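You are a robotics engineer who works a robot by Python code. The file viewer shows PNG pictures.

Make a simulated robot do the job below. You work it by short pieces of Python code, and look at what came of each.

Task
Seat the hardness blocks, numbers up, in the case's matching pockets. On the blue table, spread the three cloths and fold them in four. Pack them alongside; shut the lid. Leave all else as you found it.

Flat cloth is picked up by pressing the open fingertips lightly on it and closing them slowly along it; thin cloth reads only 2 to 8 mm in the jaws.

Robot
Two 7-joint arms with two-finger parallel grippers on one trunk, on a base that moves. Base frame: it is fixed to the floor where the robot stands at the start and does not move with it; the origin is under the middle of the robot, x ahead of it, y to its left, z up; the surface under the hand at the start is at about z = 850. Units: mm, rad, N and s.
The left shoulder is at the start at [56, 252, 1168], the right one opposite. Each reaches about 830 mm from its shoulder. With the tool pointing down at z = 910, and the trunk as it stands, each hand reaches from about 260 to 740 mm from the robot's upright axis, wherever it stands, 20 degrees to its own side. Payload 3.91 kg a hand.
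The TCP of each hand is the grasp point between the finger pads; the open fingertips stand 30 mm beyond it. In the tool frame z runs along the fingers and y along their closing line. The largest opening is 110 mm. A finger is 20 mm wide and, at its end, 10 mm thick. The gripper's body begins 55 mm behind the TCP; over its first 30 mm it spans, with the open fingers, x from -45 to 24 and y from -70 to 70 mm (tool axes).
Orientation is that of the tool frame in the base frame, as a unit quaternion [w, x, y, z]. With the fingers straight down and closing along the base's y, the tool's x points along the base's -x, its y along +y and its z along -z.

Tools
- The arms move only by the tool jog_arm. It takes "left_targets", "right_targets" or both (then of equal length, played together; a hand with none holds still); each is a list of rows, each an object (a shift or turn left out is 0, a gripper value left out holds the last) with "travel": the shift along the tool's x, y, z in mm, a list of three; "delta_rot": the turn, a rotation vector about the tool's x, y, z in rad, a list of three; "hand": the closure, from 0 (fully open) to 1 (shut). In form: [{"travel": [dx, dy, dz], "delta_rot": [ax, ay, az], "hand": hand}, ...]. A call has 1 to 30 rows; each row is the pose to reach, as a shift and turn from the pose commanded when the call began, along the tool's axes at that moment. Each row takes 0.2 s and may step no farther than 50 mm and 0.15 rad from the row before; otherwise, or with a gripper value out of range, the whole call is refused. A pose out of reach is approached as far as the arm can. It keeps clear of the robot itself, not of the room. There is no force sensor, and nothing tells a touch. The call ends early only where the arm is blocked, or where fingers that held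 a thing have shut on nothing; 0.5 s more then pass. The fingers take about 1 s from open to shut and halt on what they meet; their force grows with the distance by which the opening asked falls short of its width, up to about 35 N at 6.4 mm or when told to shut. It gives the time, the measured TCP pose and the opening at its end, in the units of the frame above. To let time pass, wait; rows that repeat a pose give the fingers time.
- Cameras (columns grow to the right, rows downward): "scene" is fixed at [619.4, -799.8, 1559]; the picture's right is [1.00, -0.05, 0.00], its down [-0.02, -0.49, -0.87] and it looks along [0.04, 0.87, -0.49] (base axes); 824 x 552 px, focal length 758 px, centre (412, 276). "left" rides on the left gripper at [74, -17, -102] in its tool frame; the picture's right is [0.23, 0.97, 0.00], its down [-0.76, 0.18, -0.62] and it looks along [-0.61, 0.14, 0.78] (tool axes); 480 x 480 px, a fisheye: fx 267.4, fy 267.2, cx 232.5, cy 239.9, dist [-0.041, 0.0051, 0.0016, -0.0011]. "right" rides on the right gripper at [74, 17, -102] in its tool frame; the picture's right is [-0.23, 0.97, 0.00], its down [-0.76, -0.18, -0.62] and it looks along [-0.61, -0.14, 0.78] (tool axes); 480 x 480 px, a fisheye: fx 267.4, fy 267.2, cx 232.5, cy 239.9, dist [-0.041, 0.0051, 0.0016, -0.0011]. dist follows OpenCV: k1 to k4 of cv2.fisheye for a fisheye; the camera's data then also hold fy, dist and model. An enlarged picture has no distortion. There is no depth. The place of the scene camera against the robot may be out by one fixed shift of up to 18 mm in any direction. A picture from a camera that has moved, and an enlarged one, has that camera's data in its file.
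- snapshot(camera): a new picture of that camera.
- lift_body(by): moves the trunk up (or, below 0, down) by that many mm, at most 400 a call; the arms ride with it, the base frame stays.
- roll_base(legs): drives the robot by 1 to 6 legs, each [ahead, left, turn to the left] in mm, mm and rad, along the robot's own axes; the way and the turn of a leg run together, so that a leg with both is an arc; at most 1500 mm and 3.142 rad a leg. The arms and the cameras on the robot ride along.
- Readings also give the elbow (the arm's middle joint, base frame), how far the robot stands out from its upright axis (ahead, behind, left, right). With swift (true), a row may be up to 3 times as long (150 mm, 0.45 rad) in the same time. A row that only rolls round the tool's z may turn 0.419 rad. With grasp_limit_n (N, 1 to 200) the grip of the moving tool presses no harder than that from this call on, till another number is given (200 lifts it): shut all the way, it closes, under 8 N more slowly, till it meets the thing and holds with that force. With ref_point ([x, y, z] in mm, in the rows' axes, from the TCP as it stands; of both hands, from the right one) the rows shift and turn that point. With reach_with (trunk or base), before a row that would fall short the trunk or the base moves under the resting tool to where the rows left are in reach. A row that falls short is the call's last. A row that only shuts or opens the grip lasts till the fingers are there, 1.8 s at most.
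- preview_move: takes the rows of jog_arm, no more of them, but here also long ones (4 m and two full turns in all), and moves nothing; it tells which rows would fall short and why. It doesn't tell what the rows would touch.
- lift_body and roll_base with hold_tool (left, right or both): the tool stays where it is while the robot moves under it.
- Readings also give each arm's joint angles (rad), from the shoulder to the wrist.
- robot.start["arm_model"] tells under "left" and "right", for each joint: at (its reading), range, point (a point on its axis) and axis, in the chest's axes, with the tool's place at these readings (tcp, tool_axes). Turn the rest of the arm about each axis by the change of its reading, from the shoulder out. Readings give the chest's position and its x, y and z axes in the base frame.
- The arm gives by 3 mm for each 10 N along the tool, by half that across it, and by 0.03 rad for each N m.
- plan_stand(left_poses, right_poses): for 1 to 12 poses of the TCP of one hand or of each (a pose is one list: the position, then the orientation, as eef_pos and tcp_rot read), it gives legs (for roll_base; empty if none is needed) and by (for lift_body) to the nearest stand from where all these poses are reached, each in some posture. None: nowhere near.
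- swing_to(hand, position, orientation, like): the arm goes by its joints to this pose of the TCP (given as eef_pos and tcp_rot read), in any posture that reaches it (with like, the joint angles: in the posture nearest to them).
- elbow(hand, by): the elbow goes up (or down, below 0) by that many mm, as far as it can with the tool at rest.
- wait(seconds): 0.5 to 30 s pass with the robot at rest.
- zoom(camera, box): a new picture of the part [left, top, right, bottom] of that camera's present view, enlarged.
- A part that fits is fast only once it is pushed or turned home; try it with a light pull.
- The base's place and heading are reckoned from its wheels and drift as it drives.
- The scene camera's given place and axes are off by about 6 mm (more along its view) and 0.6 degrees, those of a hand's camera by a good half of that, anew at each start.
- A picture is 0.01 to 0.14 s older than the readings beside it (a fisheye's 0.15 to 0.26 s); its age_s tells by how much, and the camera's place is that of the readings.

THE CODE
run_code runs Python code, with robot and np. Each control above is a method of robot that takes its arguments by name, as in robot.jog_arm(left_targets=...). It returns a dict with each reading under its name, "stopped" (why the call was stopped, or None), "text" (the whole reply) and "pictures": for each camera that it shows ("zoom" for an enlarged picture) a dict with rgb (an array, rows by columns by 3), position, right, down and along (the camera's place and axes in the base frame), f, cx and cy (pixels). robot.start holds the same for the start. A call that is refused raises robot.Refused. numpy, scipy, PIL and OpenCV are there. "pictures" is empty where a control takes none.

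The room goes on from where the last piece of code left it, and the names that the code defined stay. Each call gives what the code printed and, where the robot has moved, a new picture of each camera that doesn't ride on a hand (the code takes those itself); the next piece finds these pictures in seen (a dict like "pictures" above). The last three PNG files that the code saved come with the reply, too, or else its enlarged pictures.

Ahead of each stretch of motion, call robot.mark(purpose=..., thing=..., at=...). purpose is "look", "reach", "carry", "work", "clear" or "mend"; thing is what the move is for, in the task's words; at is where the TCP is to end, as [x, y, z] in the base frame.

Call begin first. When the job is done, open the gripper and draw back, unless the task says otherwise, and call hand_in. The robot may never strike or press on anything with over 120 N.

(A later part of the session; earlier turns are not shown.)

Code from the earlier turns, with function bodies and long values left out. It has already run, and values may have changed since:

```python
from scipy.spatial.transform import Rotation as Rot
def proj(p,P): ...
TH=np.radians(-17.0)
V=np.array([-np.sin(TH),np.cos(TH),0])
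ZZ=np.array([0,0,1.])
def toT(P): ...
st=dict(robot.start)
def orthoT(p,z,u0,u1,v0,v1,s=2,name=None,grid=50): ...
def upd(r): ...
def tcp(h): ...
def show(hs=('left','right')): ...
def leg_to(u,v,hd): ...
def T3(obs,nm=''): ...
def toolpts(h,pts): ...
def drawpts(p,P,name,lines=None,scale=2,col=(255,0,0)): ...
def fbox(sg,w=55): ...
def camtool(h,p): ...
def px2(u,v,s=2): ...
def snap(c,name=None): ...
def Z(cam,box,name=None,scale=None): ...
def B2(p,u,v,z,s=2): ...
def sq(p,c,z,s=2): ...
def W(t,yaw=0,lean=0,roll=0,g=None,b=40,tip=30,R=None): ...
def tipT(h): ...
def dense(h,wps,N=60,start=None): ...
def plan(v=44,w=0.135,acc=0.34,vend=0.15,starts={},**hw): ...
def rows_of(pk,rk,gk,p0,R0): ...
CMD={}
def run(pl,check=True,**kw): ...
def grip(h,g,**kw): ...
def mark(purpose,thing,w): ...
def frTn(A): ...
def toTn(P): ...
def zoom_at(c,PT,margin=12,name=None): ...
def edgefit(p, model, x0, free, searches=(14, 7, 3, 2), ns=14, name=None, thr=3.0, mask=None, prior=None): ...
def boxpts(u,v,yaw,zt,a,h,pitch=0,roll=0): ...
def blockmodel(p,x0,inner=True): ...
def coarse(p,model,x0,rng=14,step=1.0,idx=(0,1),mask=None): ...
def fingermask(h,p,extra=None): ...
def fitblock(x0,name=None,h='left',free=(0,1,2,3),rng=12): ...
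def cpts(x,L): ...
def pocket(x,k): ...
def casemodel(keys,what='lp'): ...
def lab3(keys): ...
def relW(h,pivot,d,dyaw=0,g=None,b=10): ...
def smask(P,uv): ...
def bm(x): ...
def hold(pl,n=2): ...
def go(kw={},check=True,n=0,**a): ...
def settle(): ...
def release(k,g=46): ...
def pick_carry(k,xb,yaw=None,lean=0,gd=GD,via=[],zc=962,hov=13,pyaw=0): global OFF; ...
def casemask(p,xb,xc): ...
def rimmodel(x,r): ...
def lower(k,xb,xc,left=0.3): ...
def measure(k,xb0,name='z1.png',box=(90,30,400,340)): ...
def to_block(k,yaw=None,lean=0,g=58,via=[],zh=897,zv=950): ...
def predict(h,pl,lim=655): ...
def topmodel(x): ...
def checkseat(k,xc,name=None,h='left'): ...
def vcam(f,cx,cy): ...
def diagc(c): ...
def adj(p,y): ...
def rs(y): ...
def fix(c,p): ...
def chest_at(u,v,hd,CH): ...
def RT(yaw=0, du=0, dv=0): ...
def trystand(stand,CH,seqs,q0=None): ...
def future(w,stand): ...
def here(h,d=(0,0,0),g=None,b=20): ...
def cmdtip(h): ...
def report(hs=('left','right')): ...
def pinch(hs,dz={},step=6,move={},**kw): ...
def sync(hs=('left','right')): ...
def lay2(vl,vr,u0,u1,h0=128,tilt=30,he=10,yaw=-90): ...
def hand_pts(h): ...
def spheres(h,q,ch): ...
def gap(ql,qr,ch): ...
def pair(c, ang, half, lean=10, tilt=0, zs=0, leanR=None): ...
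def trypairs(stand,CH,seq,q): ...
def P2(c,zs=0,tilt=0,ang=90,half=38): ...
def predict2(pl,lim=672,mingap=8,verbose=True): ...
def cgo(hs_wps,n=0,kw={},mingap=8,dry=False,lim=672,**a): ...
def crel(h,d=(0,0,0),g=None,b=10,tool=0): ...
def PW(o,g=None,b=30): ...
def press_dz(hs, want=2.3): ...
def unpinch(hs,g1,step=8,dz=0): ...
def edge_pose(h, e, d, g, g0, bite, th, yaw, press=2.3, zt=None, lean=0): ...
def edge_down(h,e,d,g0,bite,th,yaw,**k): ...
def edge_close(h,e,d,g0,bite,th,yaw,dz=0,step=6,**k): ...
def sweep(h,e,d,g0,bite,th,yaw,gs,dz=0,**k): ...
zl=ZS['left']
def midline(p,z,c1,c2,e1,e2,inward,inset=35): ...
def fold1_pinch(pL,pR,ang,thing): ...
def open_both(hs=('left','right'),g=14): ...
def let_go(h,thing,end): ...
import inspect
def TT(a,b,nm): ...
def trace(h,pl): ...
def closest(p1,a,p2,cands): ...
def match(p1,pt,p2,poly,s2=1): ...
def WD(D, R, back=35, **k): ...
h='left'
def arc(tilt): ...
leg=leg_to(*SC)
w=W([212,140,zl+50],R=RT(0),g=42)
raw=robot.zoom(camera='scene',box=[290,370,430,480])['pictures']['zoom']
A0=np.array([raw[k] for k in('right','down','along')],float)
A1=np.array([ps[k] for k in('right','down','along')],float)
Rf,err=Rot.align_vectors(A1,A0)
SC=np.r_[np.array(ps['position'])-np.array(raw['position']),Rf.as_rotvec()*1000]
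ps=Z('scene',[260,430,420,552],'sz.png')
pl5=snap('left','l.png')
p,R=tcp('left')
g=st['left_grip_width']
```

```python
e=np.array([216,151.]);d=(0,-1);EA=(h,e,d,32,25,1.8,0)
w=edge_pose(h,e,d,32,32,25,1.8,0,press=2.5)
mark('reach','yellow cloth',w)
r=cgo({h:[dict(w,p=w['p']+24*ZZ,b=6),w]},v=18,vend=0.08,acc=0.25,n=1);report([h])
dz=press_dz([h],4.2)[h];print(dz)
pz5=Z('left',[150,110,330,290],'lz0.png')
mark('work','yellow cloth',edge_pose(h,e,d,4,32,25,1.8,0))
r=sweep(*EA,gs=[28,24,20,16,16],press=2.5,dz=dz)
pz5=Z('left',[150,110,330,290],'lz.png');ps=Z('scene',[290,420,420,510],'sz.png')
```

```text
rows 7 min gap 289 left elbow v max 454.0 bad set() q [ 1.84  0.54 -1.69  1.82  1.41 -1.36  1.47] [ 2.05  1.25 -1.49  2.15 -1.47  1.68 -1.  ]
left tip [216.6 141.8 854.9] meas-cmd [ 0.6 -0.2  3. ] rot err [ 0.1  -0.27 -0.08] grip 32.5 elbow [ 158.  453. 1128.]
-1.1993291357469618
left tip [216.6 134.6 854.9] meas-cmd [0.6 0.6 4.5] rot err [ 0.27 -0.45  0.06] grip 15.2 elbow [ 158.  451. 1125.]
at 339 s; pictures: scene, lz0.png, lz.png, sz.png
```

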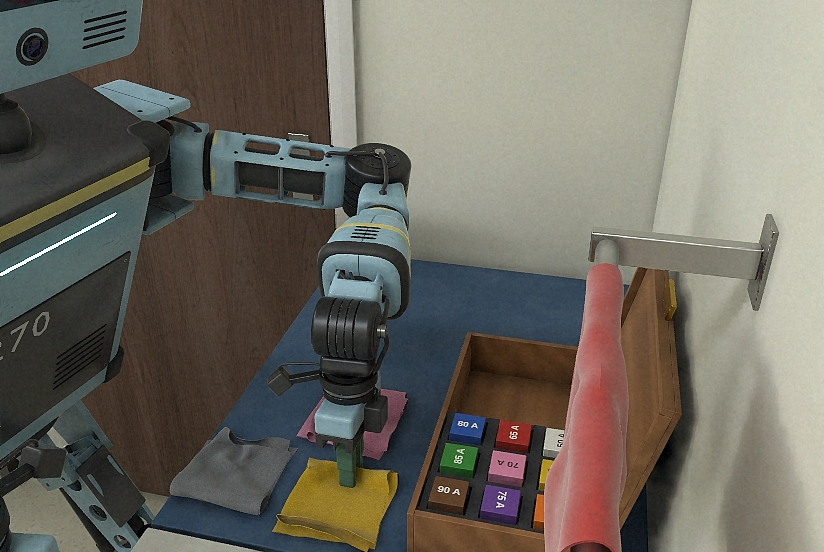

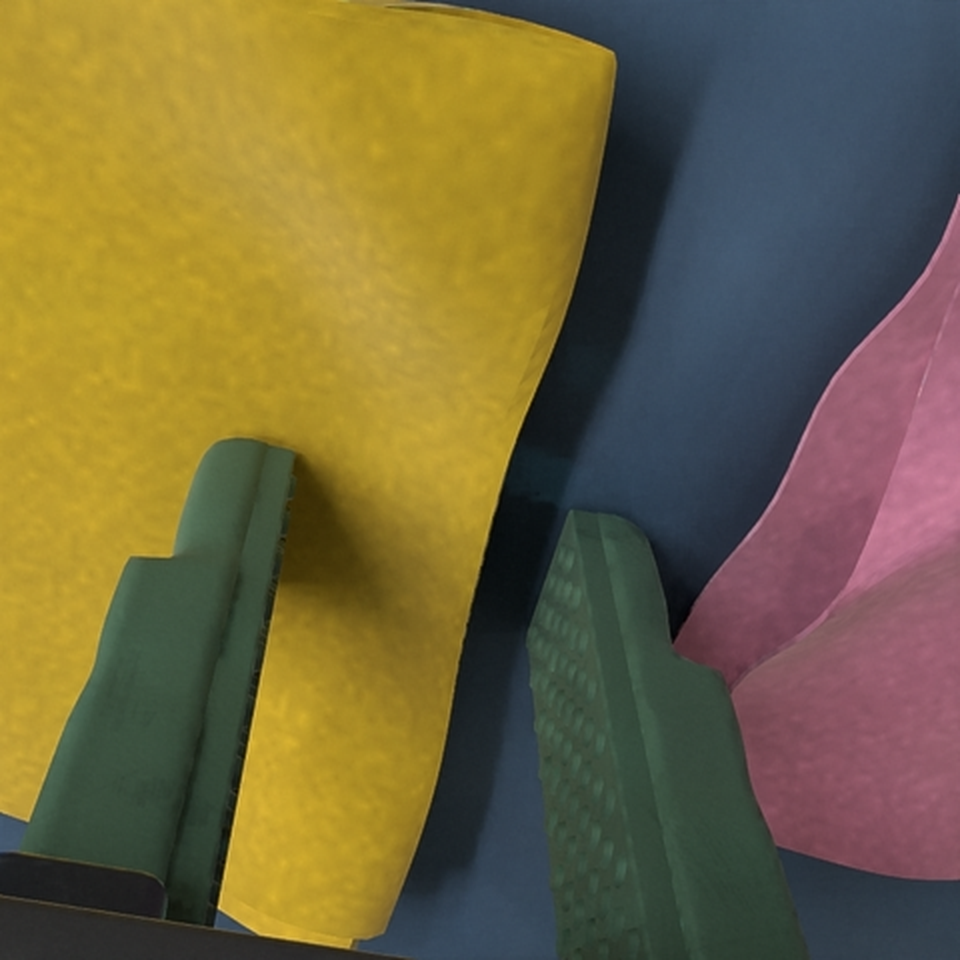

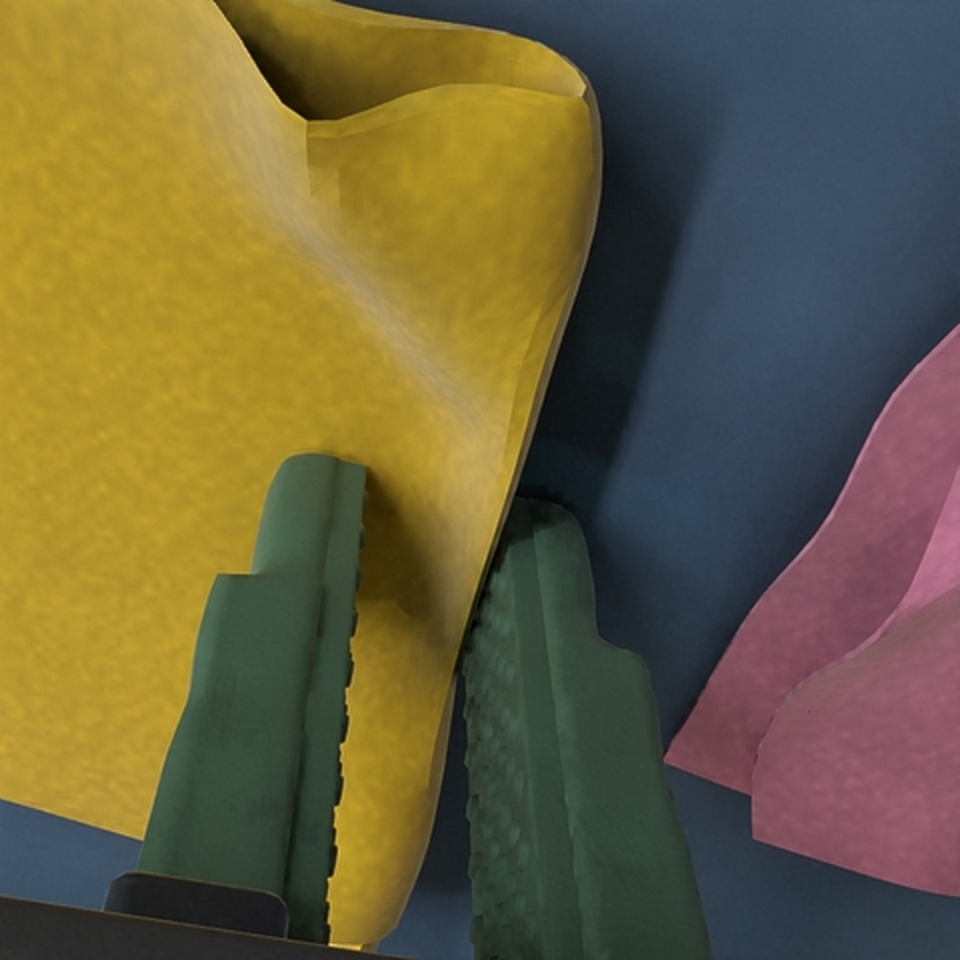

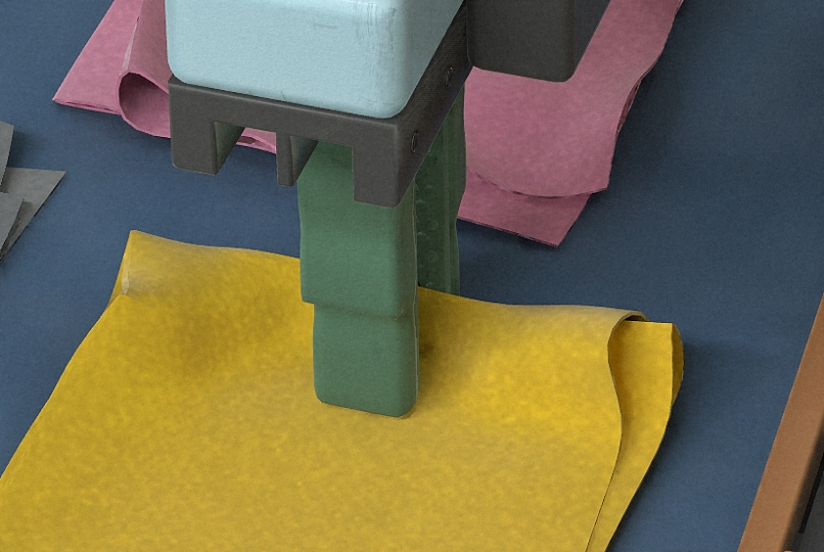

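```python
r=sweep(*EA,gs=[12,0,0],press=2.0,dz=dz)
mark('carry','yellow cloth',W([414,352,875],R=RT(0)))
r=cgo({h:[W([216,128,zl+12],R=RT(0),b=6),W([216,108,zl+62],R=RT(0,0,-4))]},v=22);settle();report([h])
pz5=snap('left','l.png');ps=Z('scene',[260,400,440,552],'sz.png')
```

```text
left tip [216.6 130.5 855. ] meas-cmd [0.6 2.5 4.6] rot err [-0.15 -0.16 -0.09] grip 3.7 elbow [ 159.  445. 1125.]
rows 6 min gap 270 left elbow v max 436.0 bad set() q [ 1.95  0.46 -1.62  1.79  1.53 -1.44  1.5 ] [ 2.06  1.25 -1.49  2.15 -1.47  1.68 -1.  ]
left tip [216.4 107.4 916.4] meas-cmd [ 0.4 -0.6 -0.1] rot err [-0.19 -0.1   0.04] grip 2.8 elbow [ 166.  426. 1156.]
at 343 s; pictures: scene, l.png, sz.png
```

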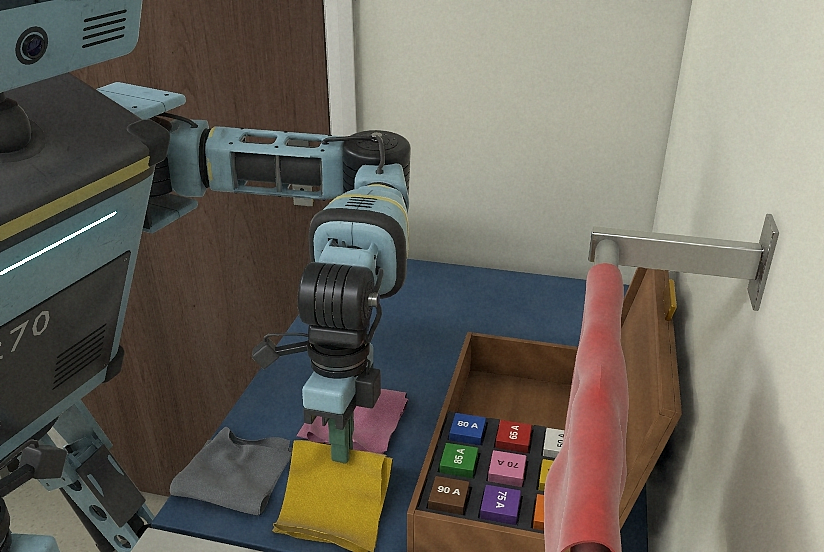

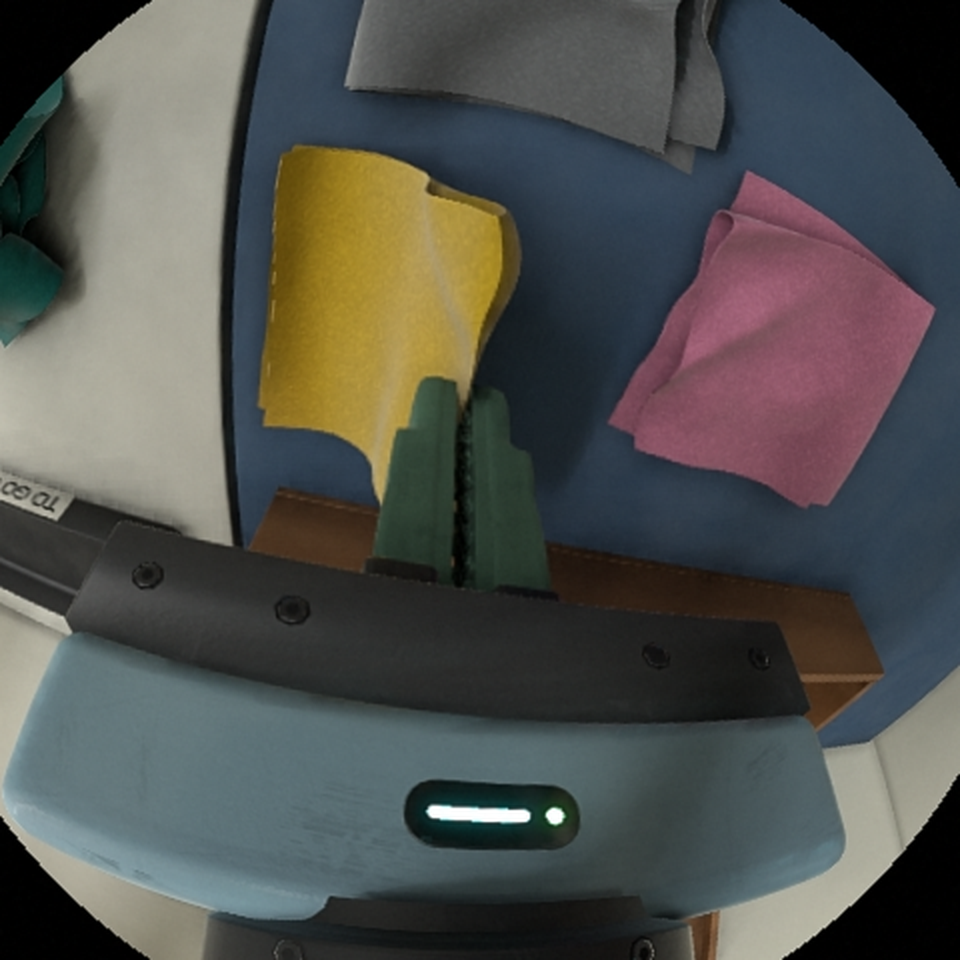

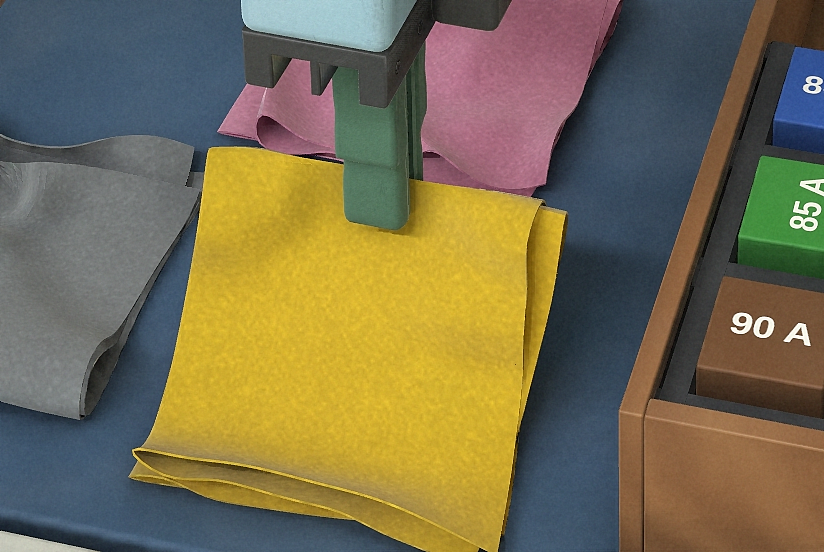

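```python
r=cgo({h:[W([216,92,985],R=RT(0,0,-5),b=20),W([222,108,1066],R=RT(0,2,-6),b=35),W([412,262,1062],R=RT(0,5,-10))]},v=32);settle();report([h])
pl6=snap('left','l.png');ps=Z('scene',[420,220,640,440],'sz.png')
b=orthoT(pl6,923,290,540,190,430,4,'o2.png',grid=10)
```

```text
rows 15 min gap 241 left elbow v max 482.0 bad set() q [ 2.11  0.61 -1.46  1.16  1.67 -1.61  0.74] [ 2.05  1.25 -1.49  2.15 -1.47  1.68 -1.  ]
left tip [ 411.8  262.3 1061.6] meas-cmd [-0.2  0.3 -0.4] rot err [0.07 0.14 0.09] grip 2.8 elbow [ 149.  476. 1207.]
at 347 s; pictures: scene, l.png, sz.png, o2.png
```

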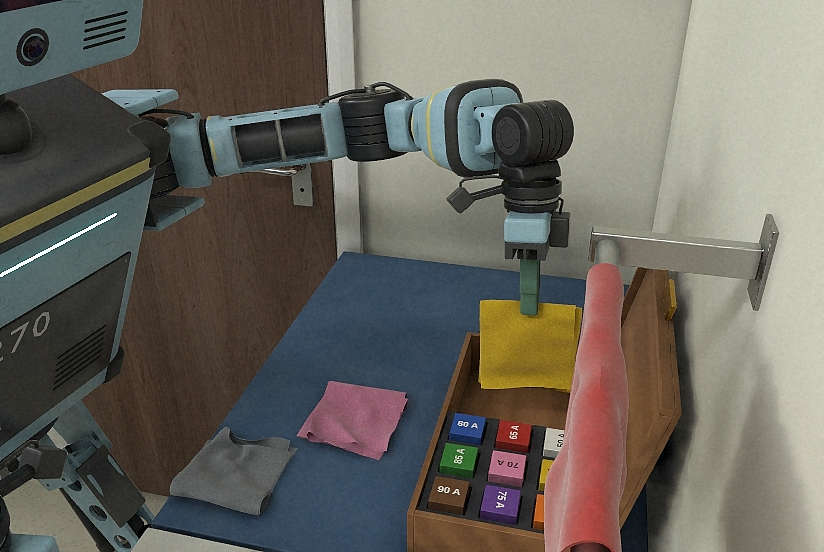

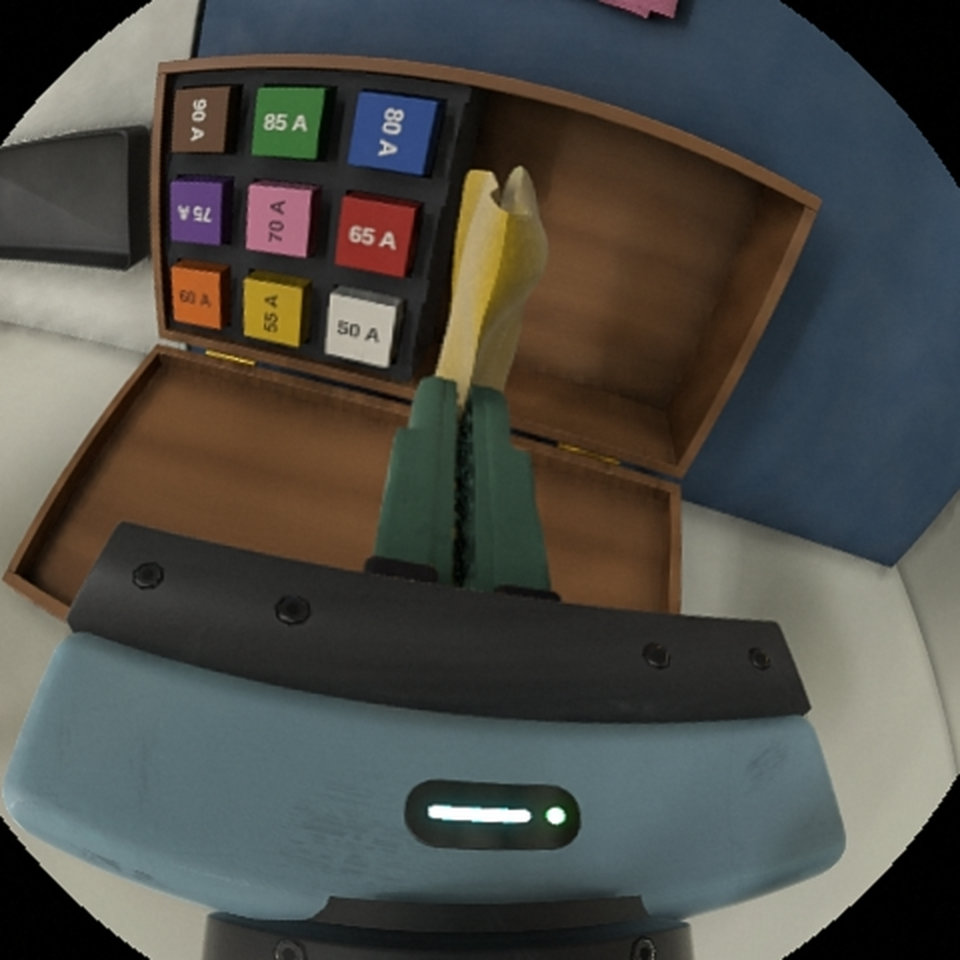

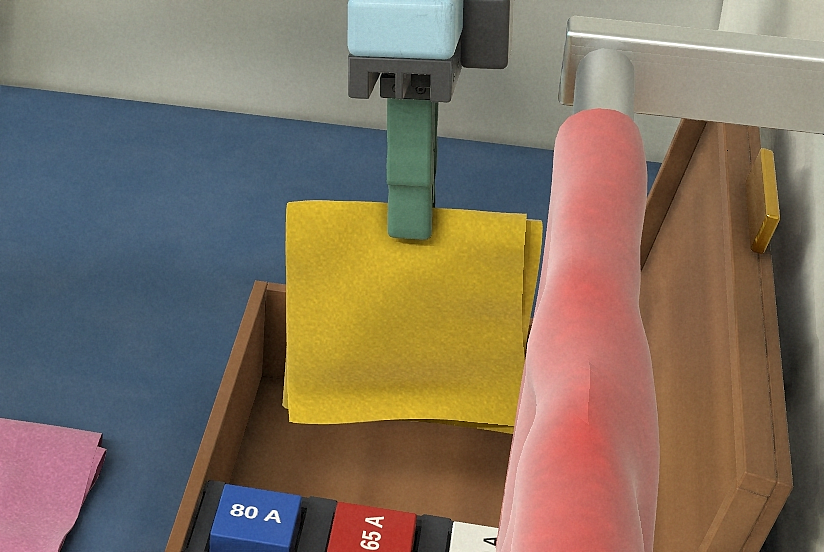

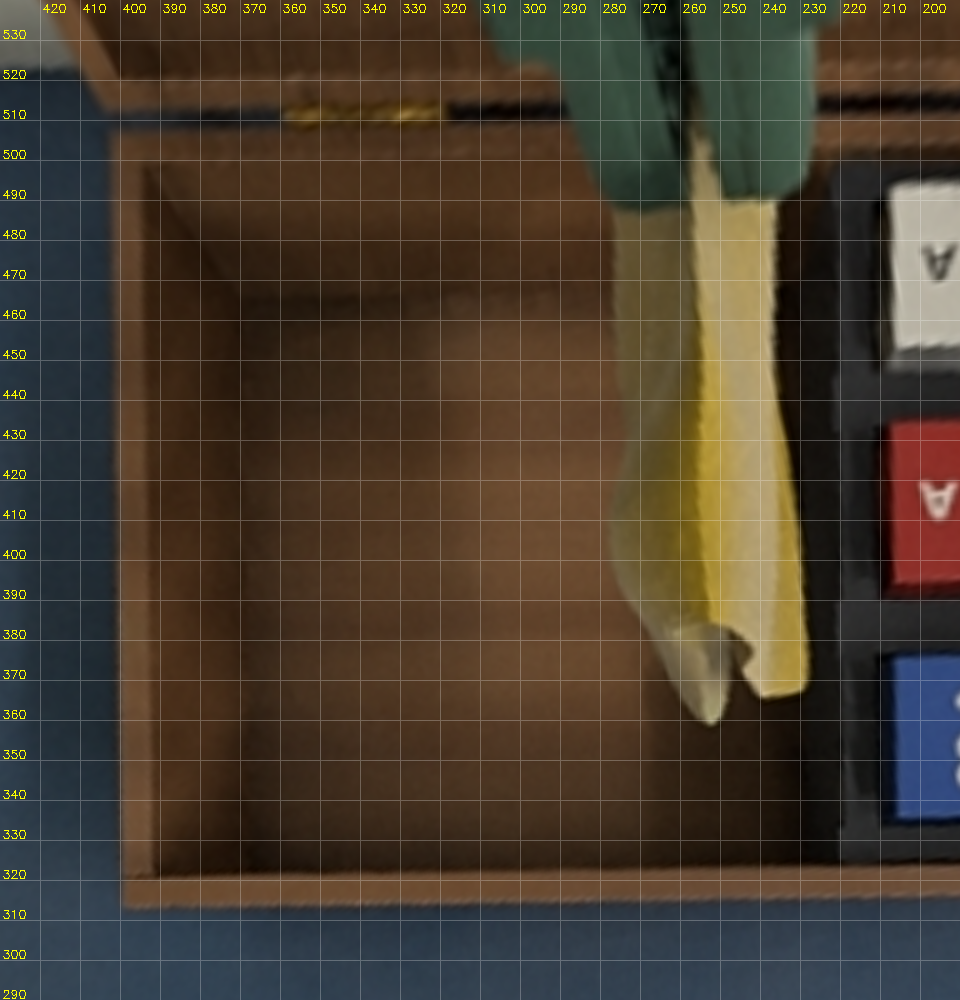

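```python
def laypath(uc,zf,sgn=1,v0=252,v1=358,t0=14,t1=6,L=114):
    # zf: height of what the cloth is laid on; sgn=+1: the fold ends on the left
    P=[(v0,zf+L+5,t0,14),(v0+(v1-v0)*0.36,zf+L*0.93,t0,22),(v0+(v1-v0)*0.73,zf+L*0.6,t0*0.85,22),(v0+(v1-v0)*0.94,zf+L*0.28,(t0+t1)/2,12),(v1,zf+13,t1,5)]
    return [W([uc,v,z],R=RT(0,2,-sgn*t),b=b) for v,z,t,b in P]
wps=[W([412,262,1022],R=RT(0,4,-10),b=15)]+laypath(412,861)
r=cgo({h:wps},v=20);settle();report([h])
pl6=snap('left','l.png');ps=Z('scene',[440,300,600,440],'sz.png')
```

```text
rows 14 min gap 394 left elbow v max 524.0 bad set() q [ 1.82  0.75 -1.52  1.14  1.56 -1.38  0.55] [ 2.06  1.25 -1.49  2.15 -1.47  1.68 -1.  ]
left tip [411.6 357.4 874.3] meas-cmd [-0.4 -0.6  0.3] rot err [-0.03  0.07  0.05] grip 2.8 elbow [ 131.  519. 1127.]
at 350 s; pictures: scene, l.png, sz.png
```

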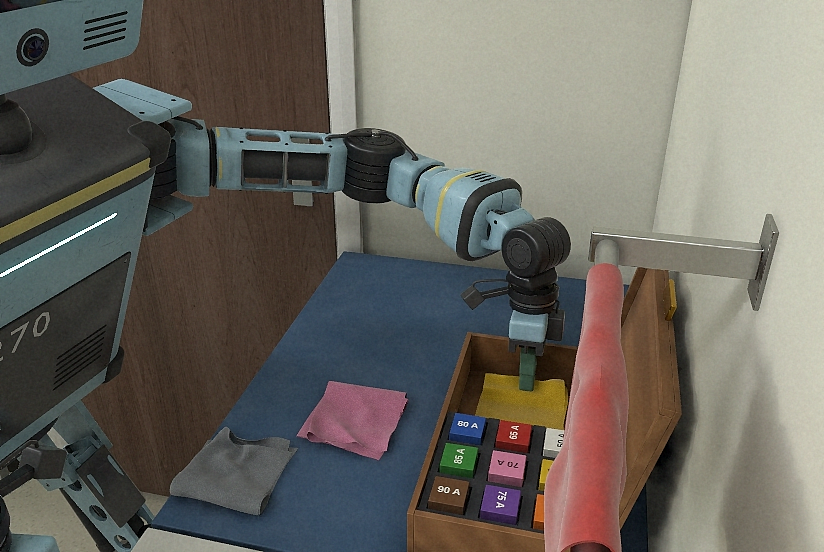

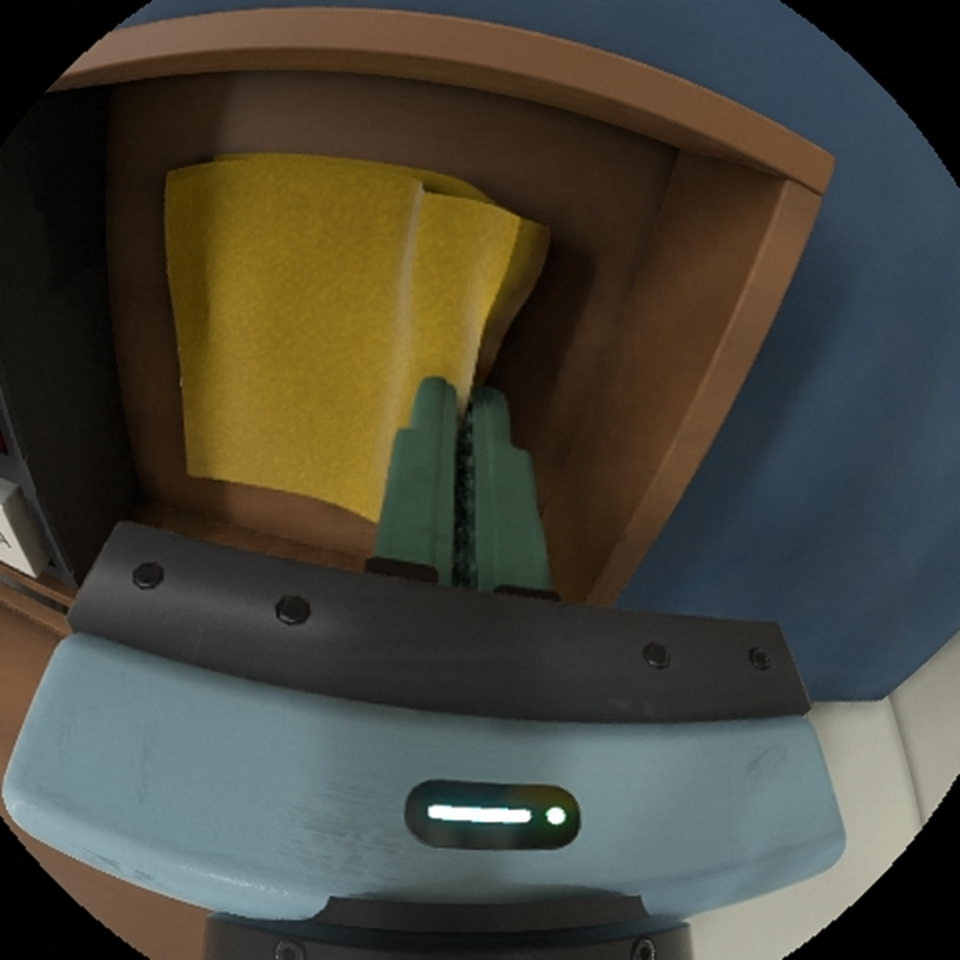

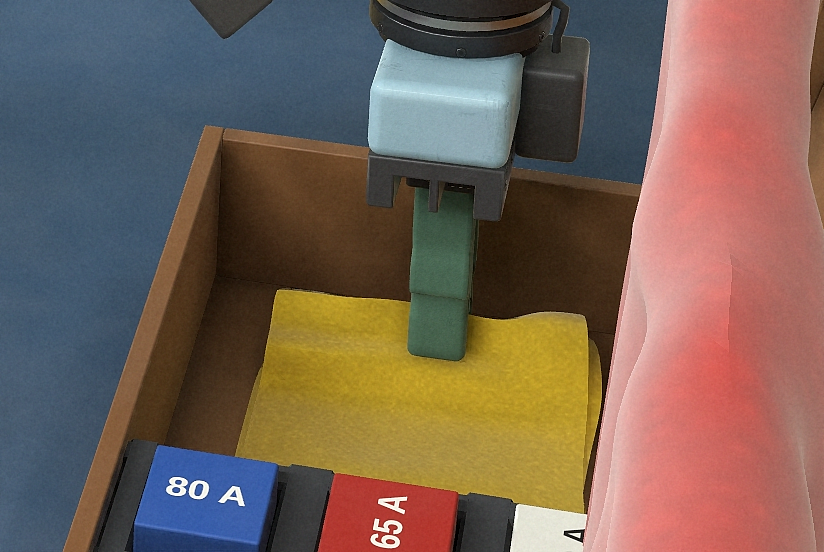

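```python
def release(thing,sgn=1):
    p0,R0=CMD[h];mark('clear',thing,p0+90*ZZ)
    gs=np.array([12,17,17.]);ds=[np.zeros(3),-sgn*1.5*V+1*ZZ,-sgn*2*V+3*ZZ]
    return run({h:(np.array([p0+x for x in ds]),np.array([R0]*3),gs,p0,R0)},check=False)
release('yellow cloth')
w=W([68,54,zl+52],R=RT(0),g=34)
mark('reach','grey cloth',w)
r=cgo({h:[W([412,355,910],R=RT(0,2,-5),g=18,b=12),W([395,335,985],R=RT(0,2,-2),g=22,b=40),W([150,120,965],R=RT(0),g=34,b=70),w]},acc=0.28);settle();report([h])
pl6=snap('left','l.png');ps=Z('scene',[440,300,600,440],'sz.png')
b=orthoT(pl6,858,-20,160,10,190,5,'o2.png',grid=10)
```

```text
rows 16 min gap 177 left elbow v max 524.0 bad set() q [ 1.9   0.21 -1.63  2.04  1.46 -1.54  2.01] [ 2.06  1.25 -1.49  2.15 -1.47  1.68 -1.  ]
left tip [ 68.4  53.9 906.1] meas-cmd [ 0.4 -0.1 -0.4] rot err [0.02 0.11 0.02] grip 33.8 elbow [ 171.  344. 1141.]
at 355 s; pictures: scene, l.png, sz.png, o2.png
```

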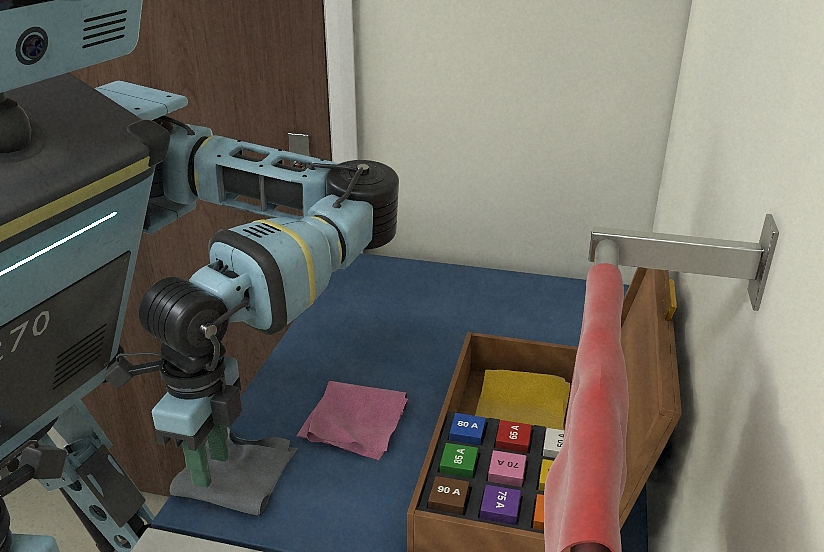

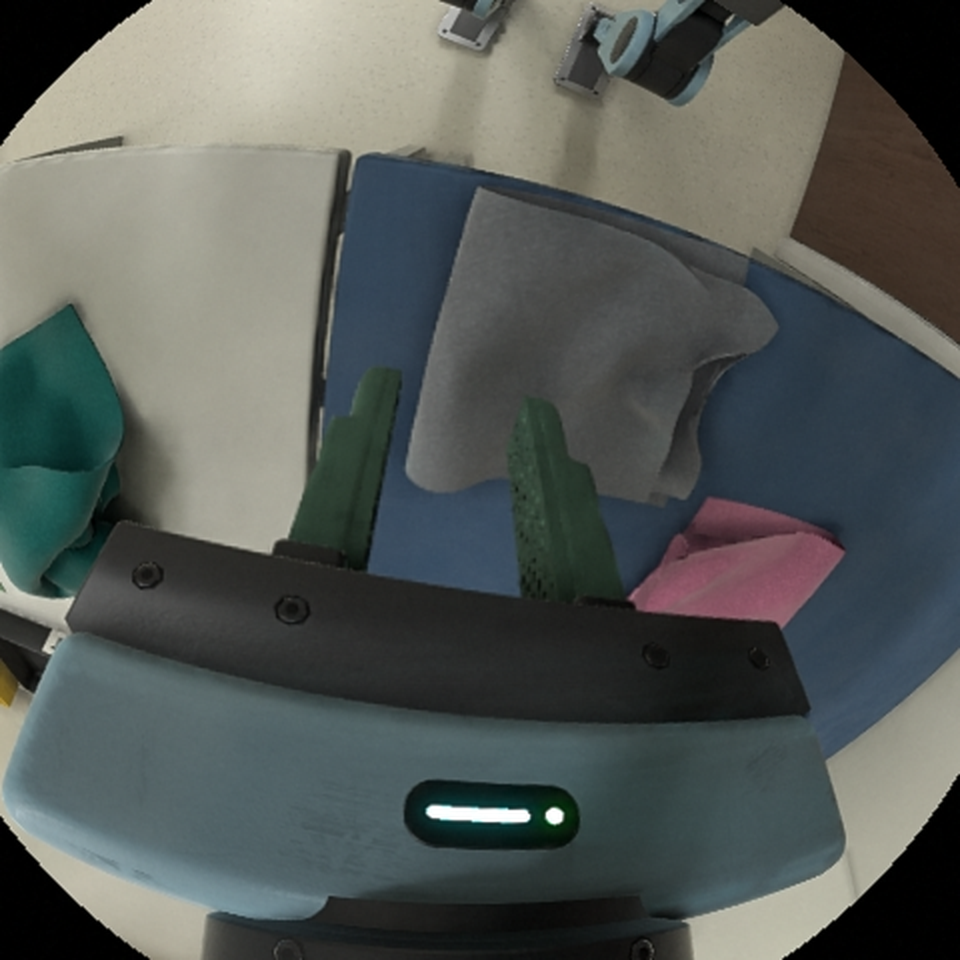

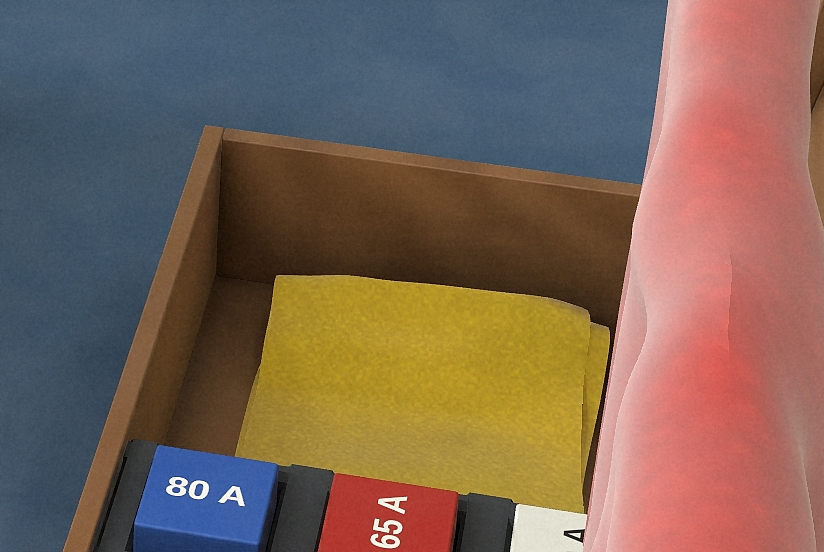

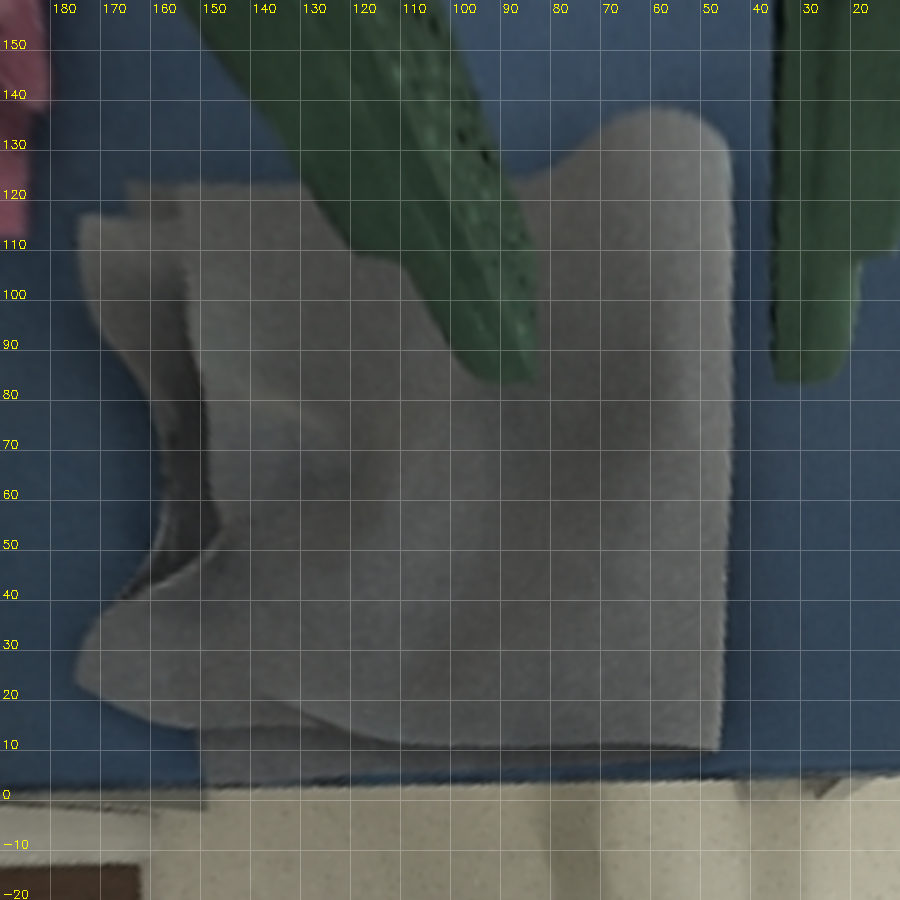

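```python
e=np.array([67,44.5]);d=(0,1);EA=(h,e,d,32,24,1.8,0)
w=edge_pose(h,e,d,32,32,24,1.8,0,press=2.5)
mark('reach','grey cloth',w)
r=cgo({h:[dict(w,p=w['p']+24*ZZ,b=6),w]},v=18,vend=0.08,acc=0.25,n=1);report([h])
dz=press_dz([h],4.2)[h];print(dz)
mark('work','grey cloth',edge_pose(h,e,d,4,32,24,1.8,0))
r=sweep(*EA,gs=[28,24,20,16,16],press=2.5,dz=dz)
pz5=Z('left',[140,110,340,310],'lz.png');ps=Z('scene',[160,420,310,530],'sz.png')
```

```text
rows 7 min gap 167 left elbow v max 342.0 bad set() q [ 1.83  0.16 -1.74  1.96  1.38 -1.5   2.  ] [ 2.05  1.25 -1.49  2.15 -1.47  1.68 -1.  ]
left tip [ 66.9  52.3 854.2] meas-cmd [-0.1 -0.2  2.4] rot err [-0.02  0.02  0.02] grip 33.5 elbow [ 167.  328. 1117.]
-1.802039567356883
left tip [ 67.3  55.6 854.2] meas-cmd [ 0.3 -4.9  4.4] rot err [ 0.68 -0.16  0.15] grip 15.8 elbow [ 168.  331. 1117.]
at 358 s; pictures: scene, lz.png, sz.png
```

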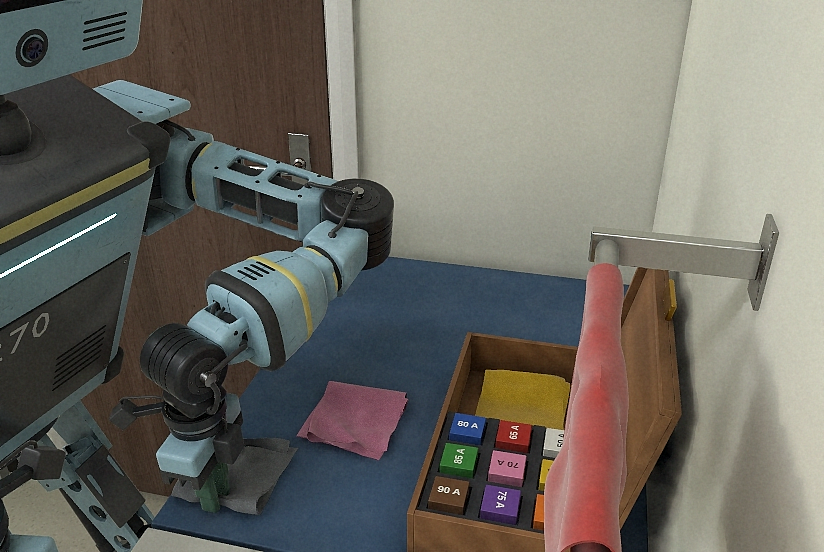

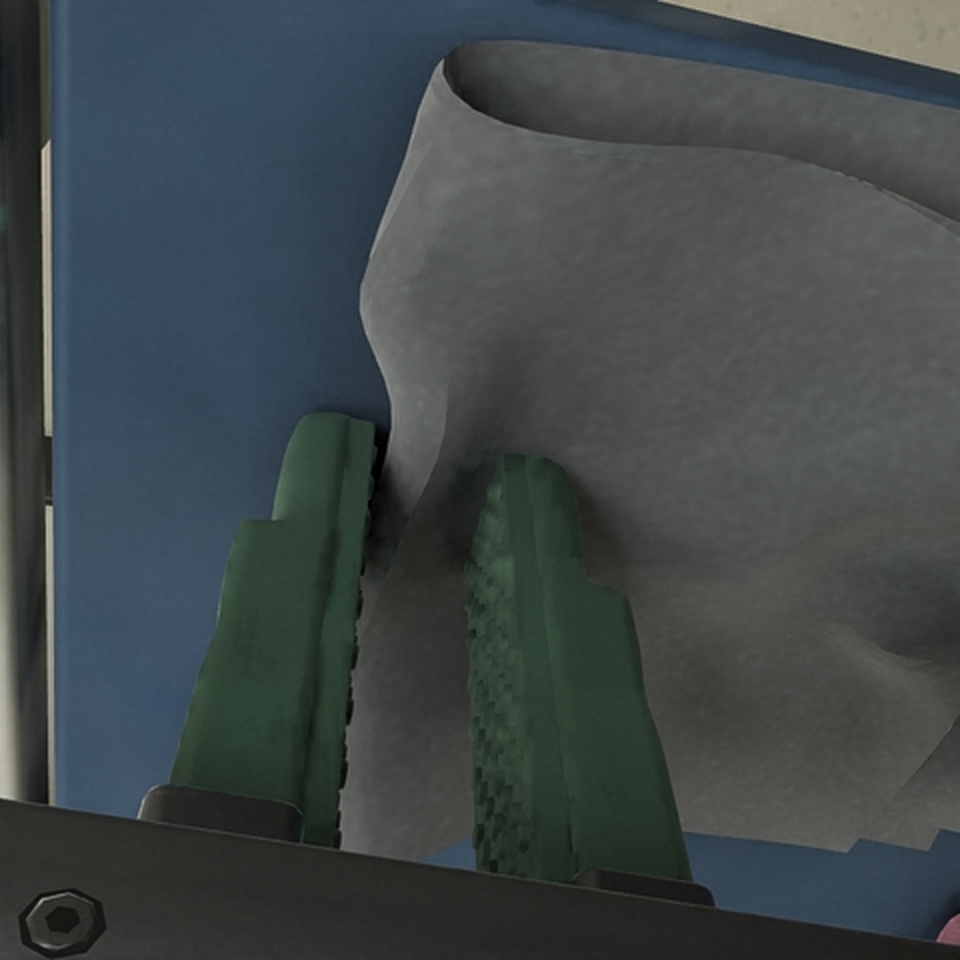

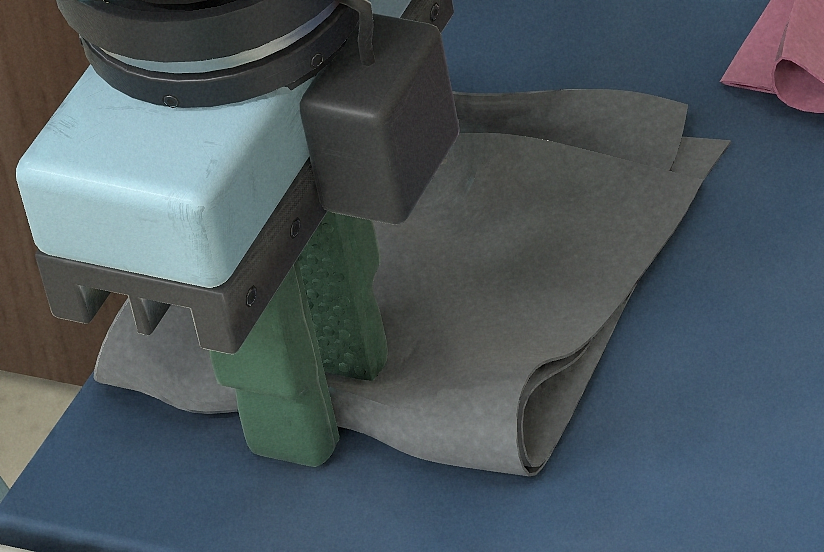

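```python
ps=Z('scene',[190,470,260,520],'sz.png');pz5=Z('left',[190,160,280,250],'lz.png')
```

```text
at 358 s; pictures: sz.png, lz.png
```

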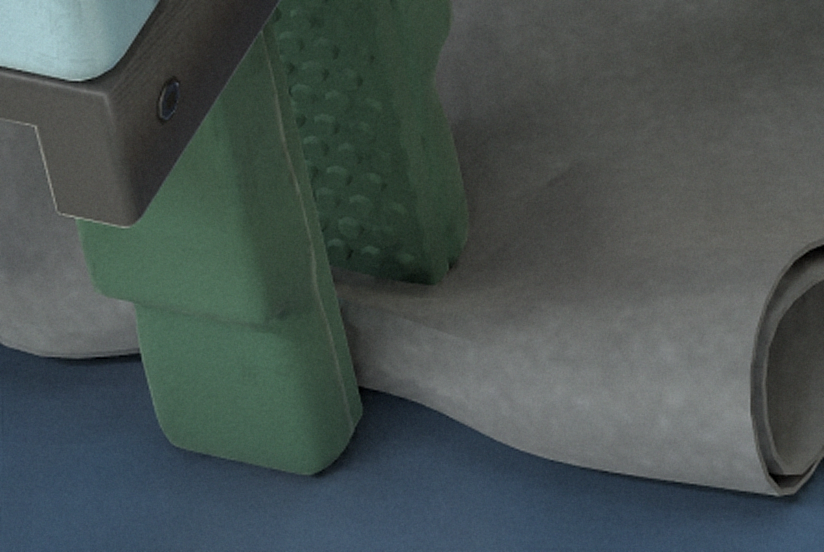

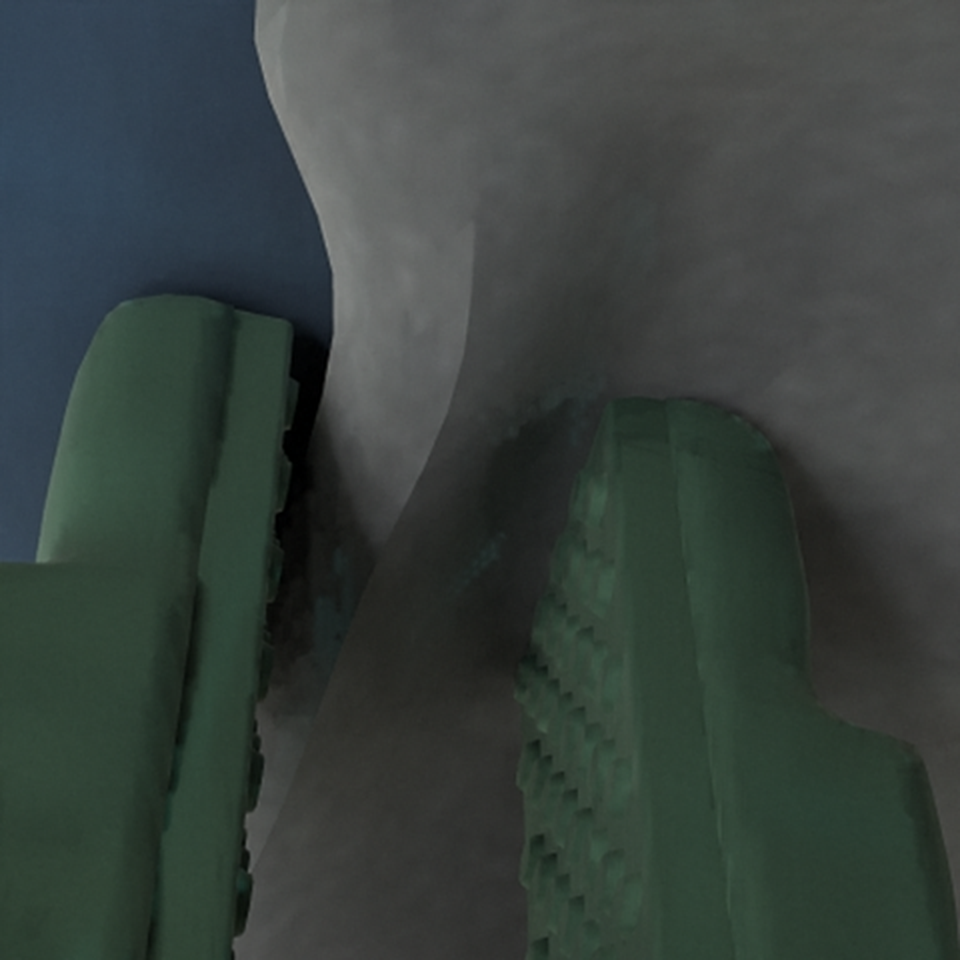

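```python
r=sweep(*EA,gs=[12,0,0],press=1.5,dz=dz)
mark('carry','grey cloth',W([412,260,888],R=RT(0)))
r=cgo({h:[W([67,64,zl+12],R=RT(0),b=6),W([68,86,zl+62],R=RT(0,0,4))]},v=22);settle();report([h])
pz5=snap('left','l.png');ps=Z('scene',[150,390,330,540],'sz.png')
```

```text
left tip [ 64.6  59.  858.8] meas-cmd [-2.4 -7.5  8.5] rot err [0.95 0.02 0.38] grip 5.0 elbow [ 168.  336. 1119.]
rows 6 min gap 187 left elbow v max 361.0 bad set() q [ 1.95  0.26 -1.64  2.1   1.53 -1.58  2.01] [ 2.06  1.25 -1.49  2.15 -1.46  1.68 -1.  ]
left tip [ 68.2  85.7 916.6] meas-cmd [ 0.2 -0.3  0.1] rot err [ 0.08  0.13 -0.09] grip 2.2 elbow [ 172.  361. 1155.]
at 361 s; pictures: scene, l.png, sz.png
```

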